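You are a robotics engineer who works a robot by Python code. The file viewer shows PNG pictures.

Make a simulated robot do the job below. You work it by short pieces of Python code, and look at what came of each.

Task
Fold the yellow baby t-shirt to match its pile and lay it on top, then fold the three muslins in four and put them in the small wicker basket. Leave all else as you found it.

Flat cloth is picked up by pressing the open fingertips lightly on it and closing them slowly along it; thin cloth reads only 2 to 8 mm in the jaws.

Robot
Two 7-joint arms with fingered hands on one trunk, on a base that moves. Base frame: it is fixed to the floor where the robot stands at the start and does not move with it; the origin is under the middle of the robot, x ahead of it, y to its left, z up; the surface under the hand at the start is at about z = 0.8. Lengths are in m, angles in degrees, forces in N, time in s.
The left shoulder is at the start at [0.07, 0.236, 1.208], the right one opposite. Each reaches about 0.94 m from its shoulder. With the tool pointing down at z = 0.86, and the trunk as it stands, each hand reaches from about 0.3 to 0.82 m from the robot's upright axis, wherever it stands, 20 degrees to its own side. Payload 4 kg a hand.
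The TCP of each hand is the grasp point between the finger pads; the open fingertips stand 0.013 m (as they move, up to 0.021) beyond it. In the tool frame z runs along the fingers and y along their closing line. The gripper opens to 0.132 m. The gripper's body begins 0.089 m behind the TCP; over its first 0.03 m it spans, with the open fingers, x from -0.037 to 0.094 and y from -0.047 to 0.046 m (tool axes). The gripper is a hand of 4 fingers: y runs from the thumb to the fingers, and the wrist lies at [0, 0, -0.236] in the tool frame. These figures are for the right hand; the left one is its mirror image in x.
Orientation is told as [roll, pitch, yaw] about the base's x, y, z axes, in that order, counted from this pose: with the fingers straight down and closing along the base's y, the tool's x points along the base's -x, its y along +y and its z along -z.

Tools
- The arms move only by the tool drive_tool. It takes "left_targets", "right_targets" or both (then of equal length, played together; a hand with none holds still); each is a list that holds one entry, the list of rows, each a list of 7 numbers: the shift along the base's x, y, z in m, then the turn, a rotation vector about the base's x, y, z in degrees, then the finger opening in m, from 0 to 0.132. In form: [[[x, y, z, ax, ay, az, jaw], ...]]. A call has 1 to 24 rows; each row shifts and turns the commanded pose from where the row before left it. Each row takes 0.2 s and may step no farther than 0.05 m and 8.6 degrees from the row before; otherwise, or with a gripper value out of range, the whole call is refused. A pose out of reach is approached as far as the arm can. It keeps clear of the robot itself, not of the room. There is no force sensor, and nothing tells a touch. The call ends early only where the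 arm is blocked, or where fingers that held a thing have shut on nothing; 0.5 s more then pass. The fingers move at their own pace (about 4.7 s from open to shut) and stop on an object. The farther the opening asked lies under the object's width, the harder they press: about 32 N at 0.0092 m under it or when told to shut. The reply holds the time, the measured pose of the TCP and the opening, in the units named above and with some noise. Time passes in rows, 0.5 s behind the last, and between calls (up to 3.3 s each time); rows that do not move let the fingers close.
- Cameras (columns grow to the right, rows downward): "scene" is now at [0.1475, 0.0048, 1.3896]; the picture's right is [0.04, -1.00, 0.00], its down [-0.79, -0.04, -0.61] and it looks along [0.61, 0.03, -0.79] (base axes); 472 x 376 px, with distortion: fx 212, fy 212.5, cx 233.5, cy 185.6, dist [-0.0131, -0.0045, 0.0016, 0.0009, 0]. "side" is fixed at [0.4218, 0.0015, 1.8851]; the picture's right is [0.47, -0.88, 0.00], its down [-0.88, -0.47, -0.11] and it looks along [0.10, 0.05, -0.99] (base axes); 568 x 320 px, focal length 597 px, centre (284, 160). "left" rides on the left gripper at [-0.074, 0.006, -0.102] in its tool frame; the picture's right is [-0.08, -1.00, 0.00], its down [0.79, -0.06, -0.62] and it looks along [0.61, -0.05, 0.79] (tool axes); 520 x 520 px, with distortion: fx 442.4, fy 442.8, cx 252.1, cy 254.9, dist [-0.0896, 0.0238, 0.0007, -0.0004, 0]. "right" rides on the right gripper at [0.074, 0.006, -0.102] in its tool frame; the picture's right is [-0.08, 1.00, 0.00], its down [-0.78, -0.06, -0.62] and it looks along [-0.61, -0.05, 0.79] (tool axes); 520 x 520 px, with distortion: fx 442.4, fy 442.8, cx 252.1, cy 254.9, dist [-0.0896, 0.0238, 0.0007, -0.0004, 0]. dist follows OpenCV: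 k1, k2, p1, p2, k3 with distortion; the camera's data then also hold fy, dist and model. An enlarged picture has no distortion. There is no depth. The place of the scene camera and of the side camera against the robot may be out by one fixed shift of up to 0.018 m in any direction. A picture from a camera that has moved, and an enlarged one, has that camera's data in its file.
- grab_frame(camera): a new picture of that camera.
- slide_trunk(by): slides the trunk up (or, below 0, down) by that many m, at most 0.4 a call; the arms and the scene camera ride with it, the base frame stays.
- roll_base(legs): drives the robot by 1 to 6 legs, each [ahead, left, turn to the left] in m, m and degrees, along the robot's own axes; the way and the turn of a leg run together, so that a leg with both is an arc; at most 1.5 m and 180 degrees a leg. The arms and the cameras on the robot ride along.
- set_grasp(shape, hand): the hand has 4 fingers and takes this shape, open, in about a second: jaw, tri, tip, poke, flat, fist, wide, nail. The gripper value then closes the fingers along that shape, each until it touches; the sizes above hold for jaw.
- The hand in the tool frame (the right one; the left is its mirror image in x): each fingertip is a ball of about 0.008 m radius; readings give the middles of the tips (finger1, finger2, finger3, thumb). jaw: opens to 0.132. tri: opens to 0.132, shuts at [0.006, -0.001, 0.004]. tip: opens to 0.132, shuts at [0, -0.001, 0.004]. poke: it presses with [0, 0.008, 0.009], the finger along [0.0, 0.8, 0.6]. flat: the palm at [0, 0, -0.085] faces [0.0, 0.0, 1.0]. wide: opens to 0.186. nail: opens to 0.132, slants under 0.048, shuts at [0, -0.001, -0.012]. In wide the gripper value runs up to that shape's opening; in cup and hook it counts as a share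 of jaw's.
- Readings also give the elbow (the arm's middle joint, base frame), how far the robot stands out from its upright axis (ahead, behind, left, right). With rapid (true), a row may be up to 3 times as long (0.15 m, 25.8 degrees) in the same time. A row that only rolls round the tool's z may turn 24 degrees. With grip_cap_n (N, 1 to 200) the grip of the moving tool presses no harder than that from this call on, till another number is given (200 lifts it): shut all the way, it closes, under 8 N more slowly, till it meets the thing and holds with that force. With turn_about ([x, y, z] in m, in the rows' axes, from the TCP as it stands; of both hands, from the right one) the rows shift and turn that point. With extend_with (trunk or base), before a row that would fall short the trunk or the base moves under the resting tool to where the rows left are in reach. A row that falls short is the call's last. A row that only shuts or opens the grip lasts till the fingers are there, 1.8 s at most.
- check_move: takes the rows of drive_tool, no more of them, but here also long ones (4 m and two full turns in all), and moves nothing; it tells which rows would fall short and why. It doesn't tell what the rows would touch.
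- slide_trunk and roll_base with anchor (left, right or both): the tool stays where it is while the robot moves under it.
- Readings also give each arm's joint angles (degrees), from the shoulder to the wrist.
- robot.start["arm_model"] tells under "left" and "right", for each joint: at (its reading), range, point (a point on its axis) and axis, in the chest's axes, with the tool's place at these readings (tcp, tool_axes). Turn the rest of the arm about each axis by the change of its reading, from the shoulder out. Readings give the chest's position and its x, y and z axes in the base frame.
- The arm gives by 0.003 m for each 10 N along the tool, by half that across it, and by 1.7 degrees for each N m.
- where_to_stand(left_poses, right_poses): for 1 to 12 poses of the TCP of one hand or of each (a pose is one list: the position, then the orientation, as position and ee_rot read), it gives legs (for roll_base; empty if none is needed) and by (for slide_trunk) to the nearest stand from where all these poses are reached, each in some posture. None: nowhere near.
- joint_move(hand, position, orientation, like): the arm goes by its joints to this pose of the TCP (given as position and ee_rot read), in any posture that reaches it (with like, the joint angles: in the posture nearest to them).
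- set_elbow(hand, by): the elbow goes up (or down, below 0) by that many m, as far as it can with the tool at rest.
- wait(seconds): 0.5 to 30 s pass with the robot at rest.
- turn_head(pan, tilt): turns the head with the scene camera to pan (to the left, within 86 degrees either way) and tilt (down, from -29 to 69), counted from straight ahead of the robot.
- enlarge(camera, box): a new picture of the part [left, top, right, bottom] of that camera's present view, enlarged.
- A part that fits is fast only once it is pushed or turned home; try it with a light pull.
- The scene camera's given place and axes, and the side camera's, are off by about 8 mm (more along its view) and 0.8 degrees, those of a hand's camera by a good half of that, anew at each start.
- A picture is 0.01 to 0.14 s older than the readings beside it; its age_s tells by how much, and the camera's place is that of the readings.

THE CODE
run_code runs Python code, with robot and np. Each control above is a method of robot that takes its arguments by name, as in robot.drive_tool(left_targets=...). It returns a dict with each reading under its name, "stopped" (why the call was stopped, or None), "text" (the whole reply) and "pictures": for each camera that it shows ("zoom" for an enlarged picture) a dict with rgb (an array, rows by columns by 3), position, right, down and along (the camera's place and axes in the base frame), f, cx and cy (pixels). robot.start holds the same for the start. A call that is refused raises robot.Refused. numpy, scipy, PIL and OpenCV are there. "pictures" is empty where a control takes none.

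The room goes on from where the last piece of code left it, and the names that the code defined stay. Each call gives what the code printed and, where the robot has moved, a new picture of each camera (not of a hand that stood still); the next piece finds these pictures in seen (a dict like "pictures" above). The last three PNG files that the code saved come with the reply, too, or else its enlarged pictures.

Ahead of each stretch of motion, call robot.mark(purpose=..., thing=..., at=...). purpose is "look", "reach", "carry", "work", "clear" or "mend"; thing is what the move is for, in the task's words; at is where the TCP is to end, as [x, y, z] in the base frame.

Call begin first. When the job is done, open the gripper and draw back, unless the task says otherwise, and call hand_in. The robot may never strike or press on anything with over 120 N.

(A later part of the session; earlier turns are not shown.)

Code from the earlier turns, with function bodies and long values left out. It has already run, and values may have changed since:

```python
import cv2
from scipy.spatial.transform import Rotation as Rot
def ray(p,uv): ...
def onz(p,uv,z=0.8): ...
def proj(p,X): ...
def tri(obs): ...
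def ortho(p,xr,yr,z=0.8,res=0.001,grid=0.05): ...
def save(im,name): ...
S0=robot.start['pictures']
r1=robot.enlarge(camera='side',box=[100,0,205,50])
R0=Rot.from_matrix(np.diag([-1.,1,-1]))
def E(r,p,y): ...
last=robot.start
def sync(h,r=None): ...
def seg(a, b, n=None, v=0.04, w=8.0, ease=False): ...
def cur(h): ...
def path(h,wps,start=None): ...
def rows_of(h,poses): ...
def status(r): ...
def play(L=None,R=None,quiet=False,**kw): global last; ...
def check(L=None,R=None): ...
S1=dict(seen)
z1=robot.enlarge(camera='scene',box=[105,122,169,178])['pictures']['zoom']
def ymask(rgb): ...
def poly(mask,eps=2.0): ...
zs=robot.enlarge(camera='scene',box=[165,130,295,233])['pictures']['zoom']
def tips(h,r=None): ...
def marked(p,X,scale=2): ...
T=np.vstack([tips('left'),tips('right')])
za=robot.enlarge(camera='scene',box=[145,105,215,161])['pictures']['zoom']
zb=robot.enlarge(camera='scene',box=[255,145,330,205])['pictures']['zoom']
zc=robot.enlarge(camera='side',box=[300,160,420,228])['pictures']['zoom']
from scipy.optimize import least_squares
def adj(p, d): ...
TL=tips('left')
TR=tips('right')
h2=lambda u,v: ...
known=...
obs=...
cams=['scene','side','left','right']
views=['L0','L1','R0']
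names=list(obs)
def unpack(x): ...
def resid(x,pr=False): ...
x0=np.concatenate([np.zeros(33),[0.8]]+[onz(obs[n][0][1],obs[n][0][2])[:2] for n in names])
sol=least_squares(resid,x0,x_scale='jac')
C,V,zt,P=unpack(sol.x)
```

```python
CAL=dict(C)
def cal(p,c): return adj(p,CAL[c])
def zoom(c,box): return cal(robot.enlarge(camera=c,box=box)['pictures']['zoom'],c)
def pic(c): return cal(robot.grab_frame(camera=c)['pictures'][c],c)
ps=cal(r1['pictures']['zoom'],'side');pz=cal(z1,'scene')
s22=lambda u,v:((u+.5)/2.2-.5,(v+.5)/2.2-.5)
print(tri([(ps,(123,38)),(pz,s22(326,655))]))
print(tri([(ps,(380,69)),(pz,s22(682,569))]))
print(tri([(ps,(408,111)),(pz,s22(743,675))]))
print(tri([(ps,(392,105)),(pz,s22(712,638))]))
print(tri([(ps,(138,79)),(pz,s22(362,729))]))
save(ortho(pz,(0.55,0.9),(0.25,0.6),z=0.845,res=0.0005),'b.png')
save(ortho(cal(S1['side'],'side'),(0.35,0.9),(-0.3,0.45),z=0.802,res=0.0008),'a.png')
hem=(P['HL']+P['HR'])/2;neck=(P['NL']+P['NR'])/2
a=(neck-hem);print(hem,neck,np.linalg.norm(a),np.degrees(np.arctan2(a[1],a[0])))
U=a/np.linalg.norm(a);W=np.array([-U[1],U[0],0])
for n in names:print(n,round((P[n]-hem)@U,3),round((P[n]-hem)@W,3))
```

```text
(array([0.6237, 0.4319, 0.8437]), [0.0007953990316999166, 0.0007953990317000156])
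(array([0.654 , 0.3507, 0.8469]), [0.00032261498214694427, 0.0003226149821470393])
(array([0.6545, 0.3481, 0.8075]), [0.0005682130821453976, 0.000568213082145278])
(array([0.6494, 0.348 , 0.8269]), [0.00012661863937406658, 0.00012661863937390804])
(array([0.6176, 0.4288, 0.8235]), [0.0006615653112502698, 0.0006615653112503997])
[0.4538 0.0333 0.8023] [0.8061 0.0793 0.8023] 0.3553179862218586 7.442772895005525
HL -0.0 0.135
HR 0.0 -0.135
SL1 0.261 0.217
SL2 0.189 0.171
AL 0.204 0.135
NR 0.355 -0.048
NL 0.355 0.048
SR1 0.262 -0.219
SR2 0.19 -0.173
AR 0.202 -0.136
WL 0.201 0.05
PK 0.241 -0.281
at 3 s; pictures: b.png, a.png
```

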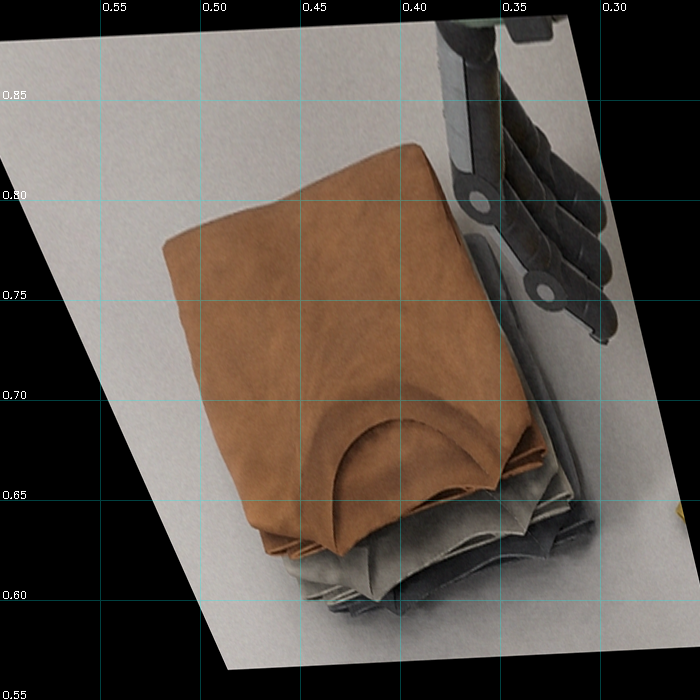

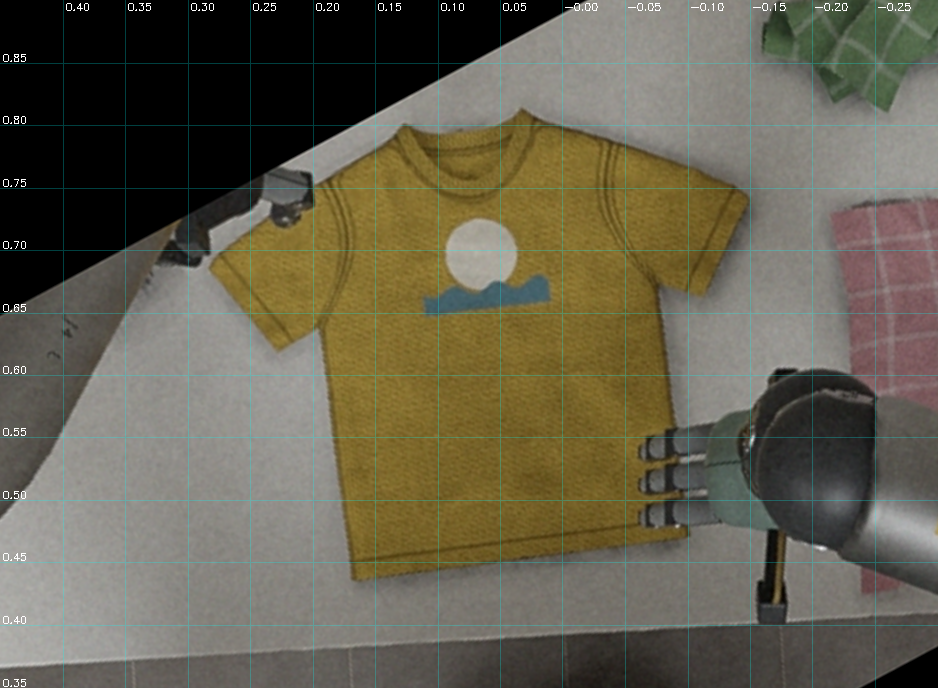

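```python
Hm=hem.copy();Hm[2]=0
def sw(u,w,z): return Hm+u*U+w*W+np.array([0,0,z])
YA=7.4
def EY(roll,yaw=YA,pitch=0): return Rot.from_euler('z',yaw,degrees=True)*E(roll,pitch,0)
def pose(p,R): return [*map(float,p),*map(float,R.as_euler('xyz',degrees=True))]
Lp=[pose(sw(0.258,0.195,0.812),EY(0)),pose(sw(0.258,0.22,1.24),EY(0)),pose(sw(0.258,-0.11,0.95),EY(0)),pose(sw(0.258,0.03,0.83),EY(0))]
Rp=[pose(sw(0.02,0.118,0.812),EY(0)),pose(sw(0.02,0.22,1.16),EY(0)),pose(sw(0.02,-0.11,0.87),EY(0)),pose(sw(0.02,-0.05,0.83),EY(0))]
print(robot.where_to_stand(left_poses=Lp,right_poses=Rp))
def lp(Ps): return [(np.array(p[:3]),E(*p[3:]),0.035) for p in Ps]
check(L=lp(Lp),R=lp(Rp))
sc=cal(S1['scene'],'scene')
save(ortho(sc,(-0.1,1.3),(-1.3,1.3),z=0.0,res=0.0025,grid=0.1),'a.png')
```

```text
{'stopped': None, 'text': 'legs: [[0.15, 0.15, 0.0], [0.0, 0.0, -15.0]]\nby: 0.1', 'legs': [[0.15, 0.15, 0.0], [0.0, 0.0, -15.0]], 'by': 0.1, 'pictures': {}}
left hand would fall short: row 2, 3, 4 (row 2: joint 3, 5 at its end (1 is at the shoulder); short by 0.14 m and 0.0 degrees; another posture of the arm reaches the last pose; with extend_with the robot looks for a place from which the rows are in reach)
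right hand would fall short: row 2, 3 (row 2: the arm would meet the robot's body; short by 0.191 m and 0.0 degrees; another posture of the arm reaches the last pose; with extend_with the robot looks for a place from which the rows are in reach)
left fingertips at the last pose, as now bent (base frame): [[0.723, 0.132, 0.826], [0.7, 0.129, 0.826], [0.677, 0.126, 0.826], [0.709, 0.061, 0.827]]
right fingertips at the last pose, as now bent (base frame): [[0.447, 0.056, 0.826], [0.469, 0.059, 0.826], [0.492, 0.062, 0.826], [0.489, -0.089, 0.827]]
at 3 s; pictures: scene, side, a.png
```

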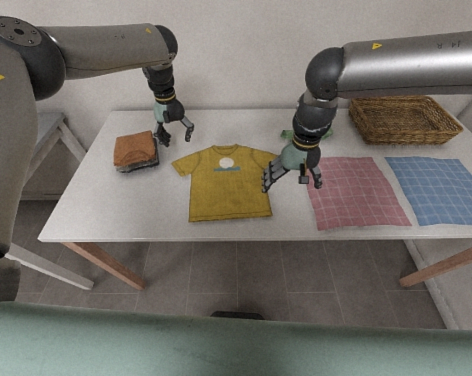

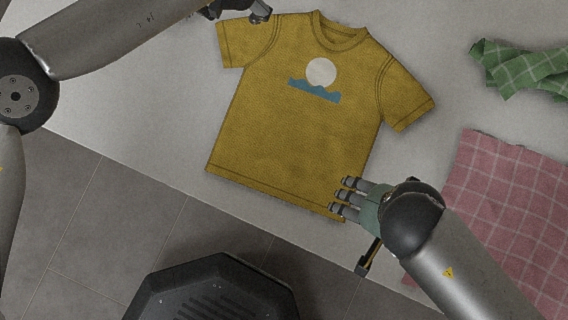

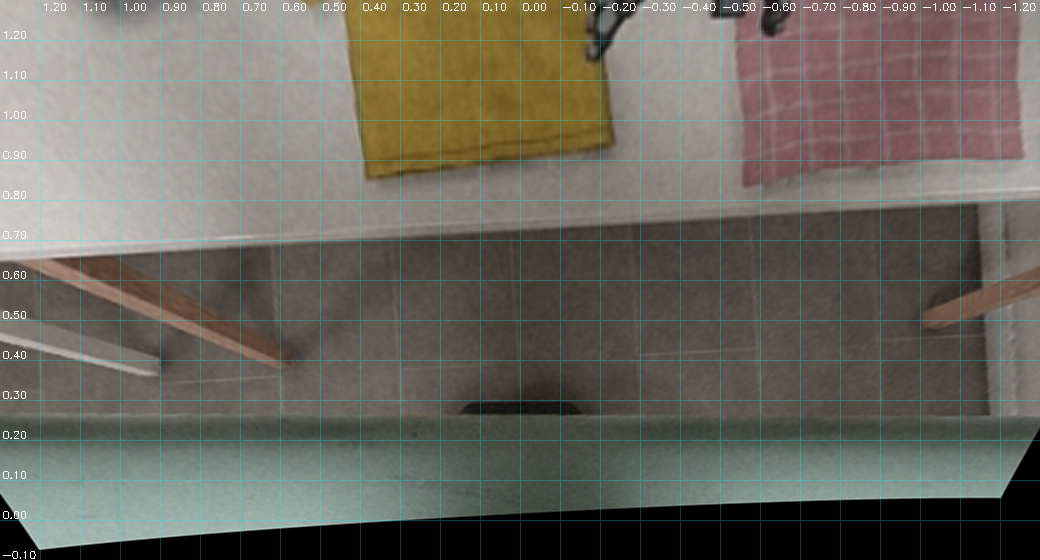

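```python
AM=robot.start['arm_model']
def rotm(a,t):
    K=np.array([[0,-a[2],a[1]],[a[2],0,-a[0]],[-a[1],a[0],0]]);return np.eye(3)+np.sin(t)*K+(1-np.cos(t))*K@K
MOD={h:dict(at=np.array(AM[h]['at']),rng=np.array(AM[h]['range']),pt=np.array(AM[h]['point']),ax=np.array(AM[h]['axis'])/np.linalg.norm(AM[h]['axis'],axis=1)[:,None],tcp=np.array(AM[h]['tcp']),T=Rot.from_matrix(np.array(AM[h]['tool_axes']).T).as_matrix()) for h in AM}
def fk(h,q):
    m=MOD[h];R=np.eye(3);t=np.zeros(3);pts=[];axs=[]
    for i in range(7):
        pts.append(R@m['pt'][i]+t);axs.append(R@m['ax'][i])
        Ri=rotm(m['ax'][i],np.radians(q[i]-m['at'][i]))
        t=t+R@(m['pt'][i]-Ri@m['pt'][i]);R=R@Ri
    return R@m['tcp']+t,R@m['T'],np.array(pts),np.array(axs)
def ik(h,p,Rm,q0,it=60):
    m=MOD[h];q=np.array(q0,float);lo=m['rng'][:,0]+1;hi=m['rng'][:,1]-1;mid=(lo+hi)/2;half=(hi-lo)/2
    for k in range(it):
        x,R,pts,axs=fk(h,q)
        e=np.concatenate([p-x,0.3*Rot.from_matrix(Rm@R.T).as_rotvec()])
        J=np.vstack([np.cross(axs,x-pts).T,0.3*axs.T])
        Ji=J.T@np.linalg.inv(J@J.T+1e-4*np.eye(6))
        n=-((q-mid)/half)**7*0.25
        dq=Ji@e+(np.eye(7)-Ji@J)@n*(k<it-10)
        s=np.abs(dq).max()
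        if s>0.25:dq*=0.25/s
        q=np.clip(q+np.degrees(dq),lo,hi)
    x,R,pts,axs=fk(h,q)
    err=np.linalg.norm(p-x)+0.3*np.linalg.norm(Rot.from_matrix(Rm@R.T).as_rotvec())
    return q,err,pts
def tochest(p,R,base,cz):
    Rb=Rot.from_euler('z',base[2],degrees=True)
    return Rb.inv().apply(np.array(p)-np.array([base[0],base[1],cz]))-np.array([0.0045,0,0]),(Rb.inv()*R*R0).as_matrix()
def evalp(h,poses,base,cz,q0=None,pr=False):
    q=np.array(q0 if q0 is not None else last[h+'_joint angles']);out=[]
    for p,R in poses:
        q,err,pts=ik(h,*tochest(p,R,base,cz),q)
        mg=np.minimum(q-MOD[h]['rng'][:,0],MOD[h]['rng'][:,1]-q)
        out.append((err,mg.min(),mg.argmin()+1))
        if pr:print(h,np.round(p,3),'err %.3f'%err,q.round(0),'elbow',(Rot.from_euler('z',base[2],degrees=True).apply(pts[3])+[base[0],base[1],cz]).round(2))
    return out
print(fk('left',last['left_joint angles'])[0]+last['chest position'],last['left_position'])
Lq=[(sw(0.258,0.195,0.812),EY(0)),(sw(0.258,0.21,1.24),EY(-30)),(sw(0.258,-0.10,0.95),EY(-30)),(sw(0.258,0.03,0.83),EY(-20))]
Rq=[(sw(0.02,0.118,0.812),EY(0)),(sw(0.02,0.21,1.16),EY(40)),(sw(0.02,-0.10,0.87),EY(10)),(sw(0.02,-0.05,0.83),EY(-20))]
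for base in[(0.08,0.05,0),(0.1,0.1,-15),(0.12,0.15,-15),(0.1,0.15,-25),(0.14,0.2,-30)]:
  for cz in(1.21,1.3,1.38):
    print(base,cz,[(round(a,3),int(b),int(c)) for a,b,c in evalp('left',Lq,base,cz)],[(round(a,3),int(b),int(c)) for a,b,c in evalp('right',Rq,base,cz)])
```

```text
[0.6873 0.234  0.9272] [0.6891, 0.2345, 0.9213]
(0.08, 0.05, 0) 1.21 [(np.float64(0.0), 16, 5), (np.float64(0.0), 14, 3), (np.float64(0.0), 29, 5), (np.float64(0.0), 26, 5)] [(np.float64(0.0), 14, 2), (np.float64(0.0), 31, 5), (np.float64(0.0), 18, 4), (np.float64(0.0), 13, 5)]
(0.08, 0.05, 0) 1.3 [(np.float64(0.0), 20, 5), (np.float64(0.0), 16, 5), (np.float64(0.0), 32, 5), (np.float64(0.0), 31, 5)] [(np.float64(0.0), 14, 2), (np.float64(0.0), 29, 4), (np.float64(0.0), 19, 5), (np.float64(0.0), 10, 5)]
(0.08, 0.05, 0) 1.38 [(np.float64(0.0), 25, 5), (np.float64(0.0), 18, 5), (np.float64(0.0), 30, 2), (np.float64(0.0), 35, 2)] [(np.float64(0.0), 14, 5), (np.float64(0.0), 29, 4), (np.float64(0.0), 22, 5), (np.float64(0.0), 8, 5)]
(0.1, 0.1, -15) 1.21 [(np.float64(0.0), 14, 5), (np.float64(0.0), 2, 5), (np.float64(0.0), 28, 5), (np.float64(0.0), 25, 5)] [(np.float64(0.0), 6, 2), (np.float64(0.0), 29, 2), (np.float64(0.0), 20, 5), (np.float64(0.0), 10, 2)]
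(0.1, 0.1, -15) 1.3 [(np.float64(0.0), 18, 5), (np.float64(0.0), 5, 5), (np.float64(0.0), 32, 5), (np.float64(0.0), 30, 5)] [(np.float64(0.0), 7, 2), (np.float64(0.0), 29, 2), (np.float64(0.0), 20, 5), (np.float64(0.0), 9, 5)]
(0.1, 0.1, -15) 1.38 [(np.float64(0.0), 24, 5), (np.float64(0.0), 10, 5), (np.float64(0.0), 37, 5), (np.float64(0.0), 37, 5)] [(np.float64(0.0), 9, 2), (np.float64(0.0), 28, 2), (np.float64(0.0), 21, 5), (np.float64(0.0), 7, 5)]
(0.12, 0.15, -15) 1.21 [(np.float64(0.0), 14, 5), (np.float64(0.0), 6, 5), (np.float64(0.0), 29, 5), (np.float64(0.0), 25, 5)] [(np.float64(0.0), 14, 2), (np.float64(0.0), 26, 4), (np.float64(0.0), 18, 5), (np.float64(0.0), 13, 5)]
(0.12, 0.15, -15) 1.3 [(np.float64(0.0), 18, 5), (np.float64(0.0), 9, 5), (np.float64(0.0), 32, 5), (np.float64(0.0), 29, 5)] [(np.float64(0.0), 14, 2), (np.float64(0.0), 22, 4), (np.float64(0.0), 19, 5), (np.float64(0.0), 10, 5)]
(0.12, 0.15, -15) 1.38 [(np.float64(0.0), 23, 5), (np.float64(0.0), 13, 5), (np.float64(0.0), 37, 5), (np.float64(0.0), 36, 5)] [(np.float64(0.0), 14, 5), (np.float64(0.0), 22, 4), (np.float64(0.0), 21, 5), (np.float64(0.0), 8, 5)]
(0.1, 0.15, -25) 1.21 [(np.float64(0.0), 12, 5), (np.float64(0.011), 1, 5), (np.float64(0.0), 28, 5), (np.float64(0.0), 24, 5)] [(np.float64(0.0), 5, 2), (np.float64(0.0), 27, 2), (np.float64(0.0), 20, 5), (np.float64(0.0), 8, 2)]
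(0.1, 0.15, -25) 1.3 [(np.float64(0.0), 18, 5), (np.float64(0.021), 1, 5), (np.float64(0.0), 32, 5), (np.float64(0.0), 31, 5)] [(np.float64(0.0), 5, 2), (np.float64(0.0), 26, 2), (np.float64(0.0), 20, 5), (np.float64(0.0), 8, 5)]
(0.1, 0.15, -25) 1.38 [(np.float64(0.0), 25, 5), (np.float64(0.0), 3, 5), (np.float64(0.0), 38, 5), (np.float64(0.0), 38, 5)] [(np.float64(0.0), 7, 2), (np.float64(0.0), 25, 2), (np.float64(0.0), 21, 5), (np.float64(0.0), 6, 5)]
(0.14, 0.2, -30) 1.21 [(np.float64(0.0), 12, 5), (np.float64(0.039), 1, 1), (np.float64(0.0), 27, 5), (np.float64(0.0), 24, 5)] [(np.float64(0.0), 8, 2), (np.float64(0.0), 29, 4), (np.float64(0.0), 20, 5), (np.float64(0.0), 12, 2)]
(0.14, 0.2, -30) 1.3 [(np.float64(0.0), 17, 5), (np.float64(0.059), 1, 5), (np.float64(0.0), 32, 5), (np.float64(0.0), 30, 5)] [(np.float64(0.0), 9, 2), (np.float64(0.0), 25, 4), (np.float64(0.0), 20, 5), (np.float64(0.0), 9, 5)]
(0.14, 0.2, -30) 1.38 [(np.float64(0.0), 24, 5), (np.float64(0.0), 2, 5), (np.float64(0.0), 35, 5), (np.float64(0.0), 38, 5)] [(np.float64(0.0), 12, 2), (np.float64(0.0), 26, 4), (np.float64(0.0), 20, 5), (np.float64(0.0), 8, 5)]
at 3 s; pictures: none, as the robot has not moved
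```

```python
def whatif(Lq,Rq,d):
    d=np.array(d)
    a={}
    f=lambda Q:[(np.array(q[0])-d,q[1],0.035) for q in Q] if Q else None
    r=check(L=f(Lq),R=f(Rq))
Lq=[(sw(0.258,0.195,0.812),EY(0)),(sw(0.258,0.21,1.24),EY(-30)),(sw(0.258,-0.12,0.95),EY(-30)),(sw(0.258,0.03,0.83),EY(-10))]
Rq=[(sw(0.02,0.118,0.812),EY(0)),(sw(0.02,0.21,1.16),EY(40)),(sw(0.02,-0.12,0.87),EY(10)),(sw(0.02,-0.05,0.83),EY(0))]
for d in([0.08,0.05,0],[0.08,0.08,0],[0.08,0.08,0.07]):
    print(d);whatif(Lq,Rq,d)
evalp('left',Lq,(0.08,0.08,0),1.21,pr=True);evalp('right',Rq,(0.08,0.08,0),1.21,pr=True)
```

```text
[0.08, 0.05, 0]
every row is in reach
left fingertips at the last pose, as now bent (base frame): [[0.643, 0.08, 0.82], [0.62, 0.077, 0.82], [0.598, 0.074, 0.82], [0.629, 0.011, 0.833]]
right fingertips at the last pose, as now bent (base frame): [[0.367, 0.006, 0.826], [0.389, 0.009, 0.826], [0.412, 0.012, 0.826], [0.409, -0.139, 0.827]]
[0.08, 0.08, 0]
every row is in reach
left fingertips at the last pose, as now bent (base frame): [[0.643, 0.05, 0.82], [0.62, 0.047, 0.82], [0.598, 0.044, 0.82], [0.629, -0.019, 0.833]]
right fingertips at the last pose, as now bent (base frame): [[0.367, -0.024, 0.826], [0.389, -0.021, 0.826], [0.412, -0.018, 0.826], [0.409, -0.169, 0.827]]
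[0.08, 0.08, 0.07]
every row is in reach
left fingertips at the last pose, as now bent (base frame): [[0.643, 0.05, 0.75], [0.62, 0.047, 0.75], [0.598, 0.044, 0.75], [0.629, -0.019, 0.763]]
right fingertips at the last pose, as now bent (base frame): [[0.367, -0.024, 0.756], [0.389, -0.021, 0.756], [0.412, -0.018, 0.756], [0.409, -0.169, 0.757]]
left [0.684 0.26  0.812] err 0.000 [  95.   24. -116.   76.  -67.   10. -119.] elbow [0.47 0.43 1.23]
left [0.682 0.275 1.24 ] err 0.000 [ 140.   32. -128.   72.  -68.   63. -125.] elbow [0.36 0.48 1.44]
left [ 0.725 -0.052  0.95 ] err 0.000 [  97.    3. -102.   61.  -54.   22. -106.] elbow [0.49 0.3  1.25]
left [0.706 0.096 0.83 ] err 0.000 [  92.    9. -111.   65.  -63.   15. -113.] elbow [0.49 0.34 1.22]
right [0.458 0.153 0.812] err 0.000 [  97.   -4. -113.  103.  -66.    2.   99.] elbow [ 0.49 -0.1   1.24]
right [0.446 0.244 1.16 ] err 0.000 [114.  19. -81. 115. -52.  22. 107.] elbow [ 0.45 -0.24  1.35]
right [ 0.489 -0.083  0.87 ] err 0.000 [ 101.   48. -110.  126.  -67.    2.   70.] elbow [ 0.4  -0.39  1.25]
right [ 0.48  -0.014  0.83 ] err 0.000 [ 100.   24. -116.  121.  -67.   -2.   87.] elbow [ 0.47 -0.27  1.26]
at 3 s; pictures: scene, side
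```

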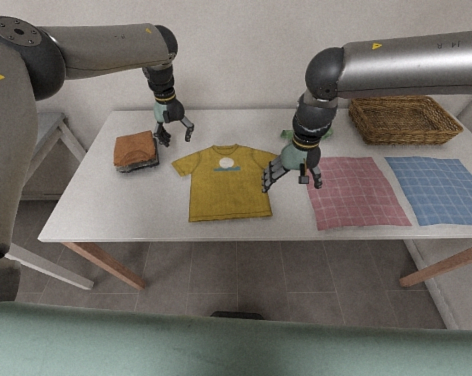

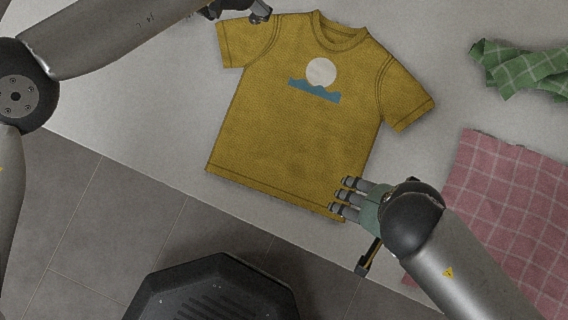

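```python
def after(r):
    global last
    last=r;sync('left');sync('right');status(r)
gL=sw(0.257,0.192,0.8125);gR=sw(0.025,0.119,0.8125)
robot.mark(purpose='reach',thing='yellow baby t-shirt',at=list(map(float,gR)))
after(robot.roll_base(legs=[[0.08,0.08,0]],anchor='left'))
up=lambda z:np.array([0,0,z])
L=path('left',[(gL+up(0.02),EY(0),0.035,16)])
R=path('right',[(gR+up(0.06)-0.03*W,EY(0),0.035,11),(gR+up(0.02),EY(0),0.035,5)])
r=play(L=L,R=R)
```

```text
left pos [0.6875, 0.2341, 0.92] rot [0.0, -0.1, 5.7] w 0.0503 err [0. 0. 0.] tipz [0.907  0.9068 0.9066 0.9075]
right pos [0.5802, -0.0573, 0.9327] rot [-0.4, 0.3, -0.5] w 0.1319 err [0. 0. 0.] tipz [0.919  0.9195 0.9191 0.9215]
t 5.8 stopped None base [0.074, 0.0794, 0.1] chest [0.0841, 0.0807, 1.2079]
left pos [0.6847, 0.2564, 0.8329] rot [-0.1, 0.2, 7.3] w 0.0347 err [ 0.001  -0.0006  0.0004] tipz [0.8193 0.8196 0.8196 0.821 ]
right pos [0.4615, 0.1541, 0.8327] rot [0.1, 0.0, 7.1] w 0.0343 err [-0.0016 -0.0004  0.0002] tipz [0.8195 0.8194 0.8197 0.8204]
t 10.1 stopped None base [0.0739, 0.0792, 0.1] chest [0.0834, 0.081, 1.2079]
at 10 s; pictures: scene, right, left, side
```

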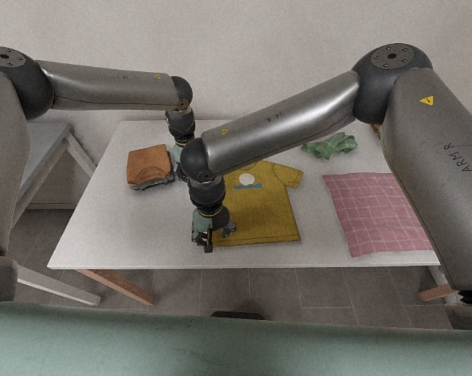

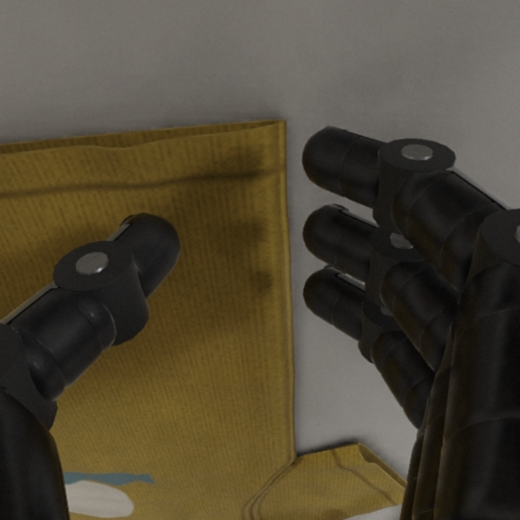

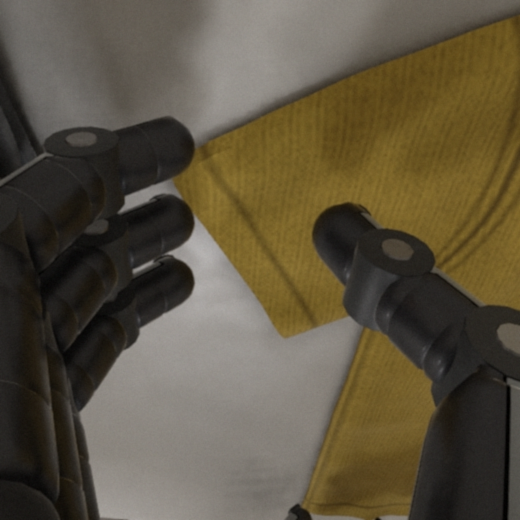

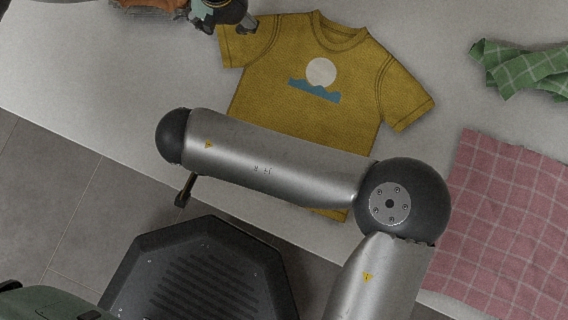

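```python
S2={c:cal(seen[c],c) for c in seen}
def land(h,p,z=0.802,scale=2):
    T=tips(h).copy();T[:,2]=z
    return marked(p,T,scale)
save(np.hstack([land('left',S2['left'],scale=1.5),land('right',S2['right'],scale=1.5)]),'a.png')
for p,e in((S2['left'],3),(S2['right'],3)):
    print([tuple(map(int,u)) for u in poly(ymask(p['rgb']),e)])
L1=cal(S1['left'],'left');L0=cal(S0['left'],'left')
print('SL2',tri([(S2['left'],(285,339)),(L1,(240,222))]),onz(S2['left'],(285,339),0.802))
print('HL',tri([(S2['right'],(286,121)),(L1,(275,406)),(L0,(360,98))]),onz(S2['right'],(286,121),0.802))
print('SL2',tri([(S2['left'],(285,339)),(S2['right'],(359,443))]))
print('AL',tri([(L1,(301,198)),(S2['right'],(296,456))]))
```

```text
[(519, 14), (350, 75), (194, 148), (190, 162), (173, 178), (183, 201), (225, 252), (282, 335), (346, 315), (343, 285), (318, 257), (313, 245), (318, 217), (326, 209), (343, 203), (366, 210), (384, 228), (407, 233), (423, 242), (432, 252), (435, 266), (487, 305), (519, 311)]
[(284, 121), (0, 144), (0, 319), (52, 280), (53, 266), (64, 254), (81, 244), (106, 239), (129, 215), (145, 212), (164, 217), (174, 225), (180, 239), (176, 264), (147, 299), (149, 317), (145, 326), (132, 339), (102, 351), (64, 389), (56, 401), (57, 410), (49, 429), (62, 470), (148, 472), (156, 483), (134, 482), (118, 487), (135, 504), (129, 517), (100, 519), (68, 513), (69, 519), (344, 519), (403, 503), (407, 482), (359, 443), (299, 457), (294, 452)]
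SL2 (array([0.622 , 0.2293, 0.8091]), [0.00011722912390645594, 0.00011722912390642376]) [0.6143 0.2268 0.802 ]
HL (array([0.4357, 0.1679, 0.8029]), [0.0016300913863408265, 0.0008026857500246121, 0.0013309210814864032]) [0.4372 0.1668 0.802 ]
SL2 (array([0.6188, 0.2268, 0.8057]), [0.0012869084714113863, 0.001286908471411386])
AL (array([0.6402, 0.1948, 0.8022]), [0.0025135049305167675, 0.0025135049305166856])
at 10 s; pictures: a.png
```

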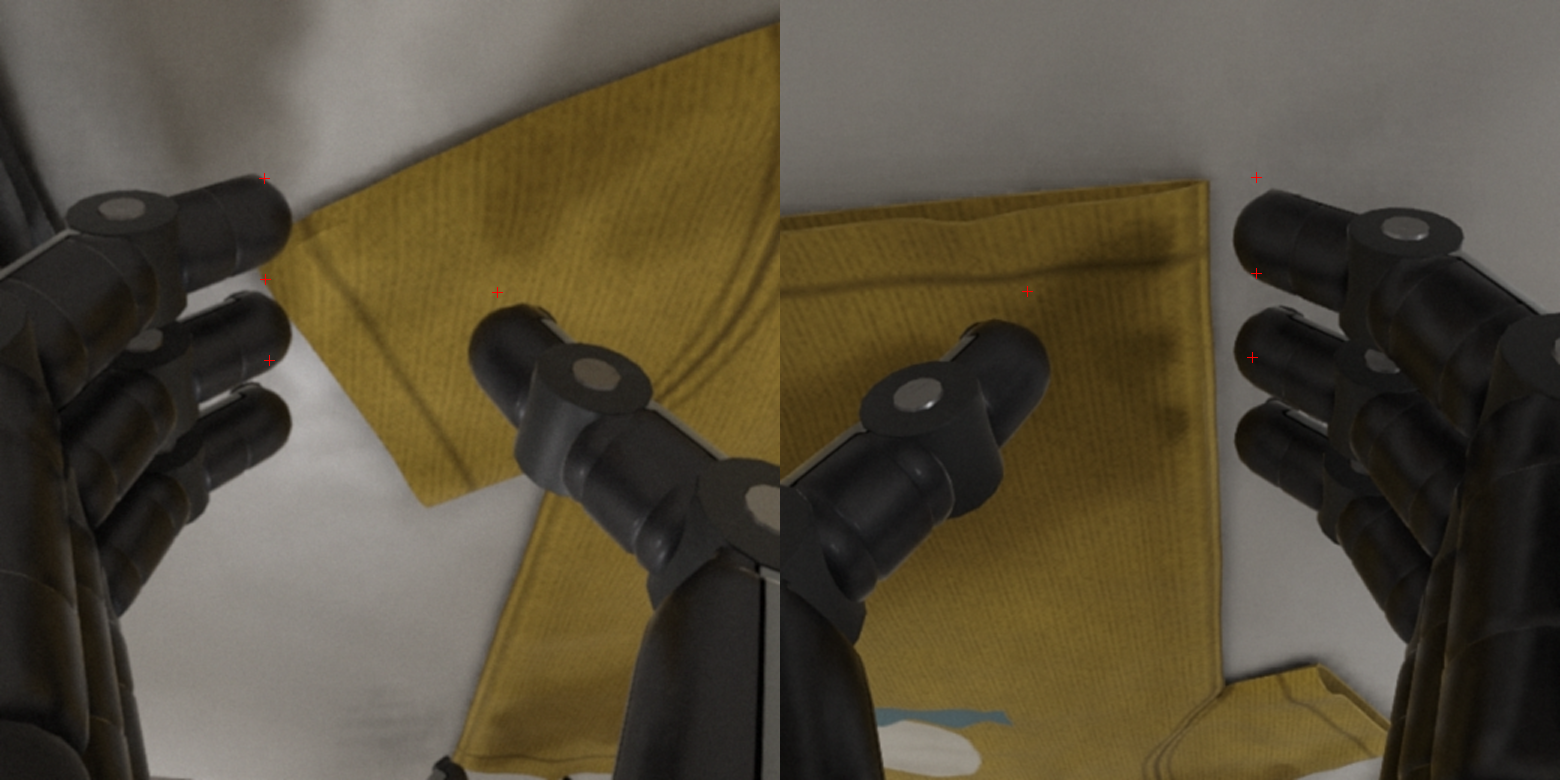

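```python
gL=sw(0.259,0.190,0.8125)
L=path('left',[(gL+up(0.006),EY(0),0.035,2),(gL,EY(0),0.035,2)])
R=path('right',[(gR+up(0.006),EY(0),0.035,2),(gR,EY(0),0.035,2)])
r=play(L=L,R=R)
print(r['left_fingertips'],r['right_fingertips'])
```

```text
left pos [0.6866, 0.2539, 0.8134] rot [-0.1, 0.2, 7.3] w 0.0347 err [ 0.0006 -0.0014  0.0009] tipz [0.7998 0.8001 0.8001 0.8023]
right pos [0.4614, 0.1545, 0.8138] rot [0.0, 0.0, 7.1] w 0.0343 err [-0.0017 -0.      0.0013] tipz [0.8006 0.8005 0.8008 0.8015]
t 11.2 stopped None base [0.0739, 0.0793, 0.1] chest [0.0831, 0.081, 1.208]
[[-0.0229, 0.0249, 0.0055], [0.0004, 0.0253, 0.0053], [0.0228, 0.0249, 0.0053], [-0.0005, -0.0266, 0.0031]] [[0.0229, 0.0252, 0.0052], [0.0005, 0.0254, 0.0053], [-0.0227, 0.0247, 0.005], [0.0001, -0.0267, 0.0043]]
at 11 s; pictures: scene, right, left, side
```

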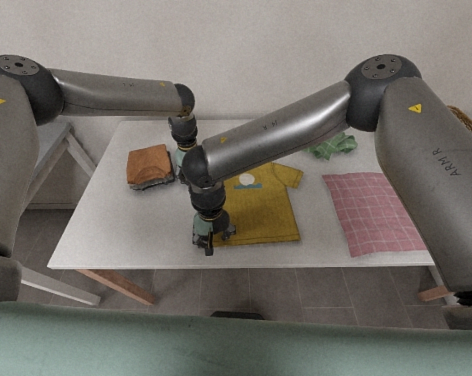

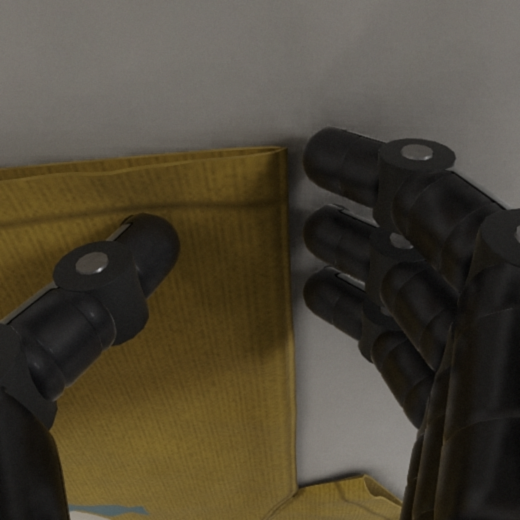

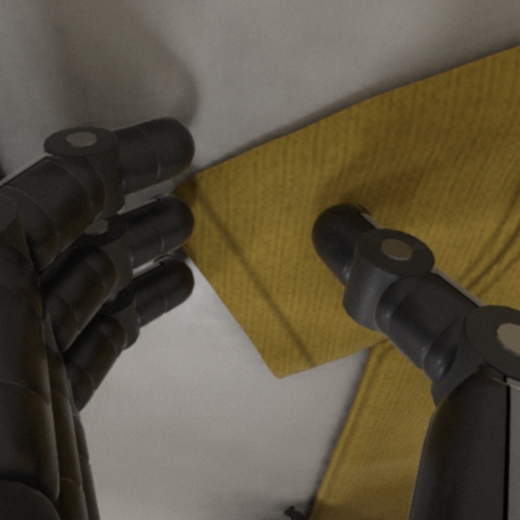

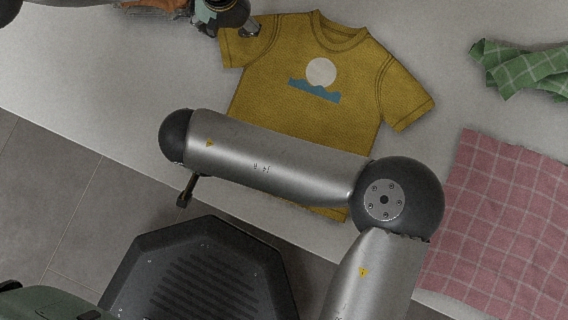

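```python
robot.mark(purpose='work',thing='yellow baby t-shirt',at=list(map(float,gR)))
gL[2]=0.8105;gR[2]=0.8105
r=play(L=path('left',[(gL,None,None,1)]),R=path('right',[(gR,None,None,1)]))
print(r['left_fingertips'],r['right_fingertips'])
```

```text
left pos [0.6866, 0.2539, 0.813] rot [-0.3, 0.1, 7.3] w 0.035 err [ 0.0006 -0.0014  0.0025] tipz [0.7993 0.7996 0.7996 0.802 ]
right pos [0.4614, 0.1542, 0.8134] rot [-0.1, -0.1, 7.1] w 0.0343 err [-0.0017 -0.0003  0.0029] tipz [0.8001 0.8001 0.8004 0.8011]
t 11.6 stopped None base [0.0739, 0.0792, 0.1] chest [0.0822, 0.081, 1.2081]
[[-0.0229, 0.0249, 0.0055], [0.0004, 0.0253, 0.0053], [0.0228, 0.0249, 0.0053], [-0.0005, -0.0266, 0.0031]] [[0.0229, 0.0252, 0.0052], [0.0005, 0.0254, 0.0053], [-0.0227, 0.0247, 0.005], [0.0001, -0.0267, 0.0043]]
at 12 s; pictures: scene, side
```

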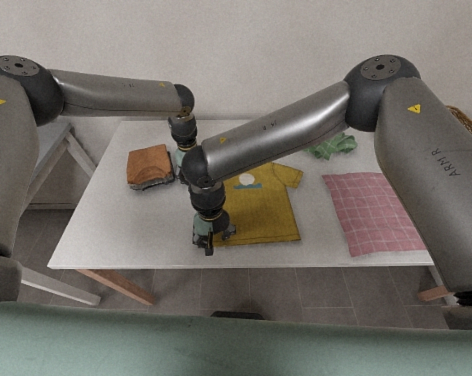

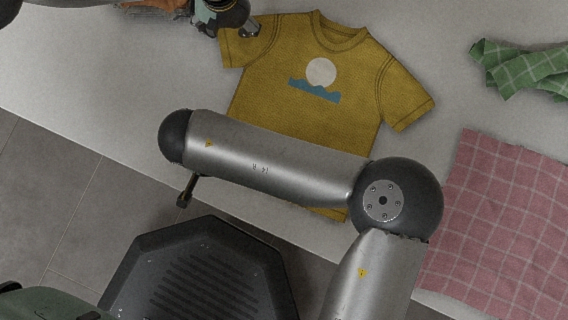

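```python
def closing(h,j0=None,step=0.004,end=0.0):
    p,R,j=cur(h);j=j0 or j;out=[]
    while j-step>0.010:
        j-=step;out.append((p,R,j))
    out+=[(p,R,end)]
    return out
r=play(L=closing('left'),R=closing('right'))
print(r['left_fingertips'],r['right_fingertips'])
```

```text
left pos [0.6868, 0.2537, 0.8125] rot [-0.1, 0.1, 7.3] w 0.0048 err [ 0.0008 -0.0016  0.002 ] tipz [0.8051 0.7994 0.8054 0.8058]
right pos [0.4613, 0.1539, 0.8121] rot [0.1, 0.0, 7.1] w 0.0054 err [-0.0018 -0.0006  0.0016] tipz [0.805  0.7995 0.8047 0.8081]
t 14.7 stopped None base [0.0739, 0.0792, 0.1] chest [0.0827, 0.0809, 1.2079]
[[-0.0225, -0.0028, -0.0006], [0.0, 0.0142, 0.0051], [0.0226, -0.0019, -0.0009], [-0.0001, -0.002, -0.0013]] [[0.0233, -0.0016, -0.0009], [0.0001, 0.0144, 0.0046], [-0.0229, -0.0003, -0.0006], [0.0002, 0.0029, -0.004]]
at 15 s; pictures: scene, right, left, side
```

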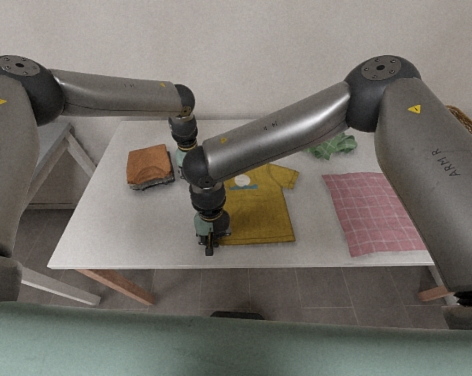

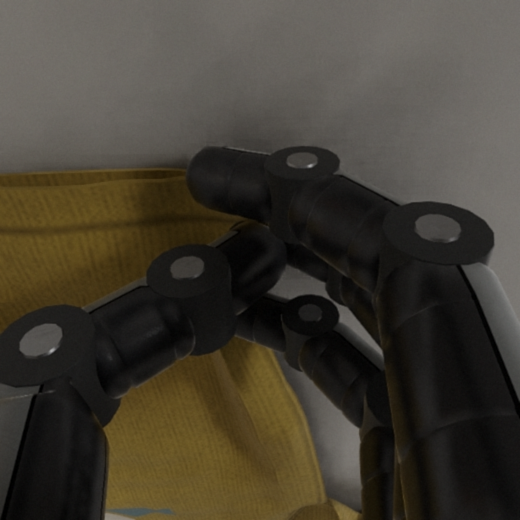

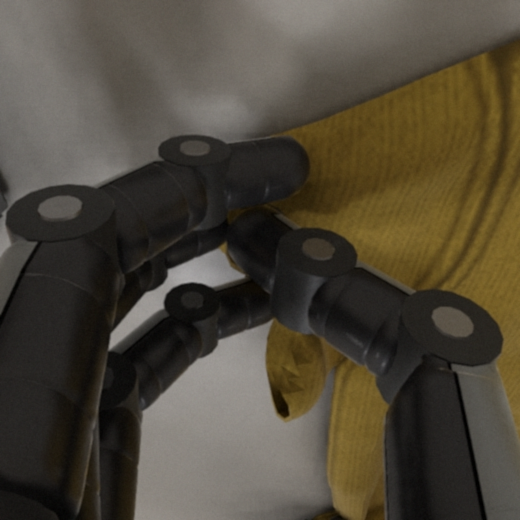

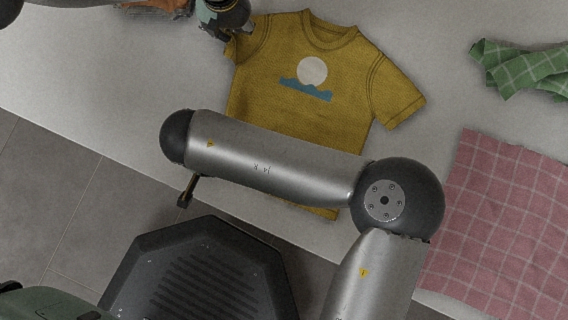

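```python
robot.mark(purpose='work',thing='yellow baby t-shirt',at=list(map(float,gL+up(0.43))))
L=path('left',[(gL+up(0.015),EY(0),0,1),(gL+up(0.07),EY(-4),0,2)])
R=path('right',[(gR+up(0.012),EY(0),0,1),(gR+up(0.045),EY(4),0,2)])
r=play(L=L,R=R)
print(r['left_fingertips'],r['right_fingertips'])
```

```text
left pos [0.6857, 0.254, 0.8811] rot [-4.1, 0.0, 7.6] w 0.0 err [-0.0003 -0.0013  0.0006] tipz [0.8749 0.8635 0.8756 0.8763]
right pos [0.4616, 0.154, 0.8566] rot [4.0, -0.3, 7.6] w 0.0 err [-0.0015 -0.0005  0.0011] tipz [0.85   0.8424 0.85   0.852 ]
t 16.0 stopped None base [0.0739, 0.0793, 0.1] chest [0.0829, 0.0811, 1.2082]
[[-0.0235, -0.0087, -0.0012], [0.0002, 0.0158, 0.0085], [0.023, -0.0069, -0.002], [-0.0001, 0.0065, -0.0037]] [[0.0227, -0.009, -0.0022], [-0.0003, 0.0141, 0.0072], [-0.0226, -0.0053, -0.0017], [0.0004, 0.0047, -0.0031]]
at 16 s; pictures: scene, right, left, side
```

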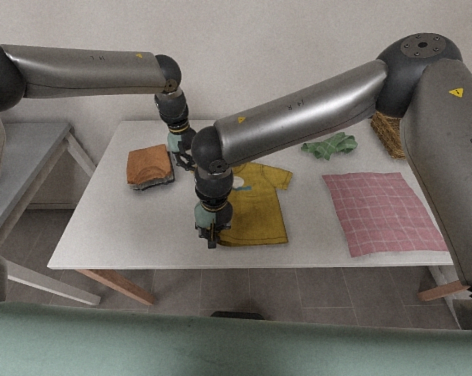

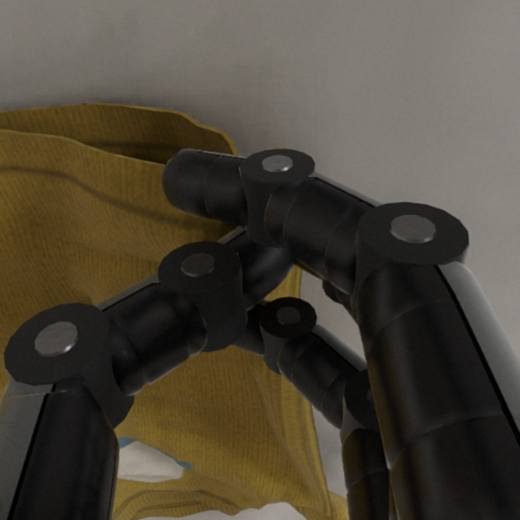

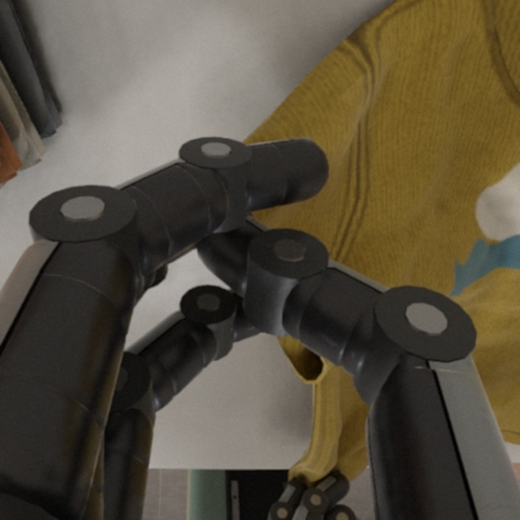

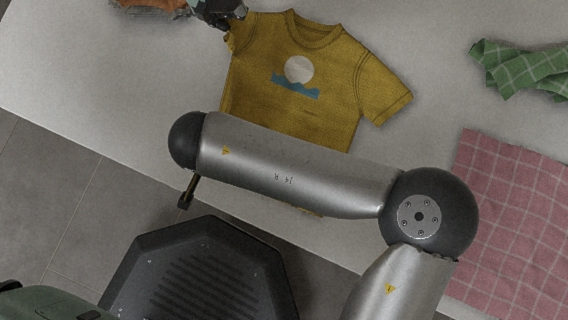

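```python
a=zoom('scene',[150,130,300,255]);b=zoom('side',[190,0,330,80]);c=zoom('left',[250,400,400,520])
```

```text
at 18 s; pictures: 035_zoom.png, 036_zoom.png, 037_zoom.png
```

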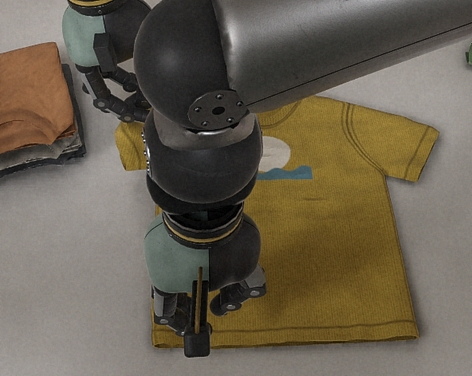

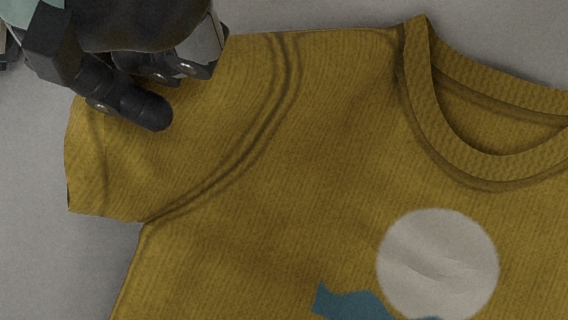

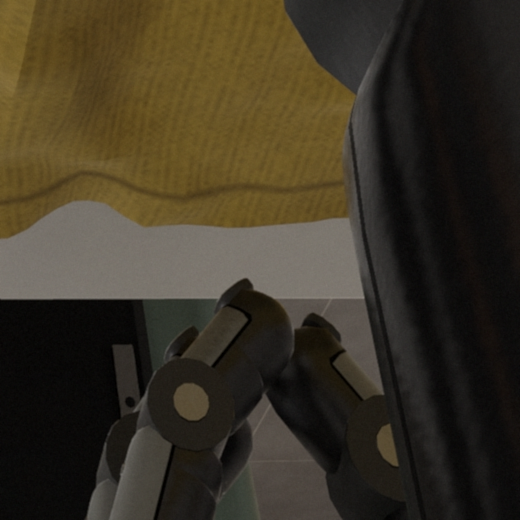

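```python
S3={c:pic(c) for c in('scene','side','left','right')}
save(np.hstack([S3['left']['rgb'],S3['right']['rgb']]),'a.png')
save(ortho(S3['side'],(0.35,0.9),(-0.3,0.45),z=0.803,res=0.0008),'b.png')
r=robot.check_move(left_targets=[[[0,0,0,0,0,0,0]]]);print(r['text'])
print(last['text'])
```

```text
every row is in reach
left fingertips at the last pose, as now bent (base frame): [[0.711, 0.244, 0.884], [0.684, 0.272, 0.869], [0.665, 0.238, 0.884], [0.686, 0.26, 0.88]]
clock: 16.0
left_position: [0.6857, 0.254, 0.8811]
left_ee_rot: [-4.1, 0.0, 7.6]
left_grip_width: 0.0
left_shape: jaw
left_fingertips: [[-0.0235, -0.0087, -0.0012], [0.0002, 0.0158, 0.0085], [0.023, -0.0069, -0.002], [-0.0001, 0.0065, -0.0037]]
left_joint angles: [106.7, 26.3, -121.5, 83.7, -63.8, 19.0, -114.4]
left_elbow: [0.463, 0.445, 1.2861]
right_position: [0.4616, 0.154, 0.8566]
right_ee_rot: [4.0, -0.3, 7.6]
right_grip_width: 0.0
right_shape: jaw
right_fingertips: [[0.0227, -0.009, -0.0022], [-0.0003, 0.0141, 0.0072], [-0.0226, -0.0053, -0.0017], [0.0004, 0.0047, -0.0031]]
right_joint angles: [102.9, 0.7, -109.8, 109.3, -63.5, 4.7, 100.1]
right_elbow: [0.4891, -0.131, 1.2761]
left joints allow a turn about the tool's z of: [70.0, -290.0]
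right joints allow a turn about the tool's z of: [70.0, -250.0]
trunk travel left (down, up): [-0.687, 0.253]
robot x, y, heading: [0.0739, 0.0793, 0.1]
stands out: [0.71, 0.29, 0.45, 0.3]
chest position: [0.0829, 0.0811, 1.2082]
chest axes: [[1.0, -0.0016, -0.0038], [0.0016, 1.0, -0.0007], [0.0038, 0.0007, 1.0]]
head pan, tilt: [2.5, 52.0]
at 18 s; pictures: scene, side, a.png, b.png
```

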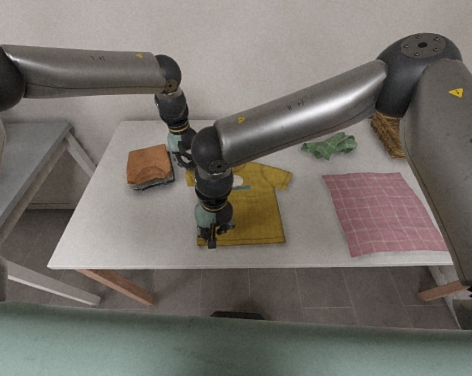

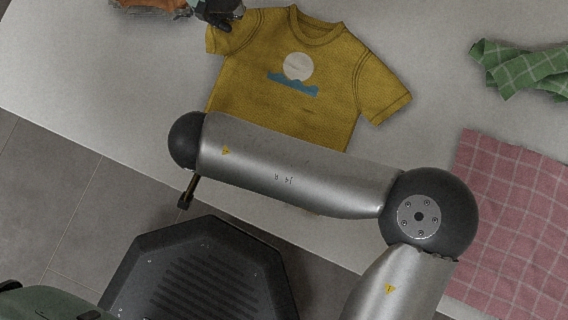

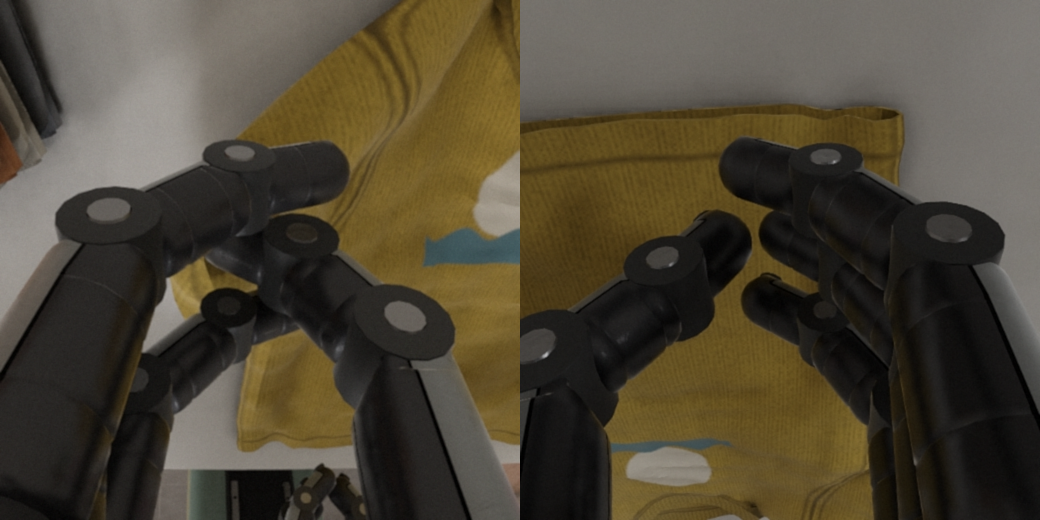

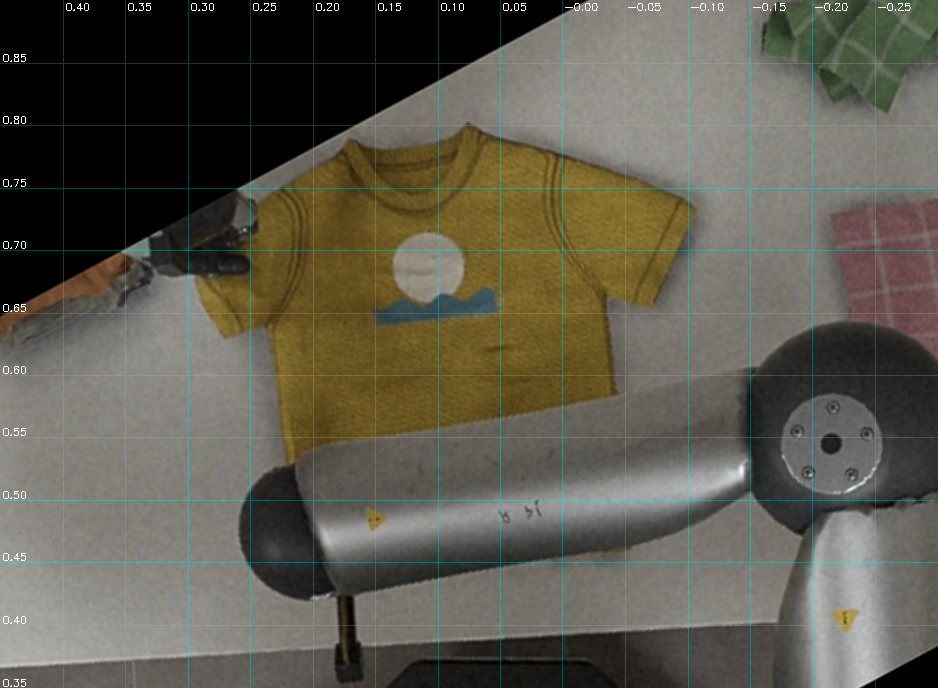

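```python
a=zoom('scene',[160,135,220,195]);b=zoom('left',[130,160,350,380]);c=zoom('right',[120,400,300,520])
```

```text
at 18 s; pictures: 044_zoom.png, 045_zoom.png, 046_zoom.png
```

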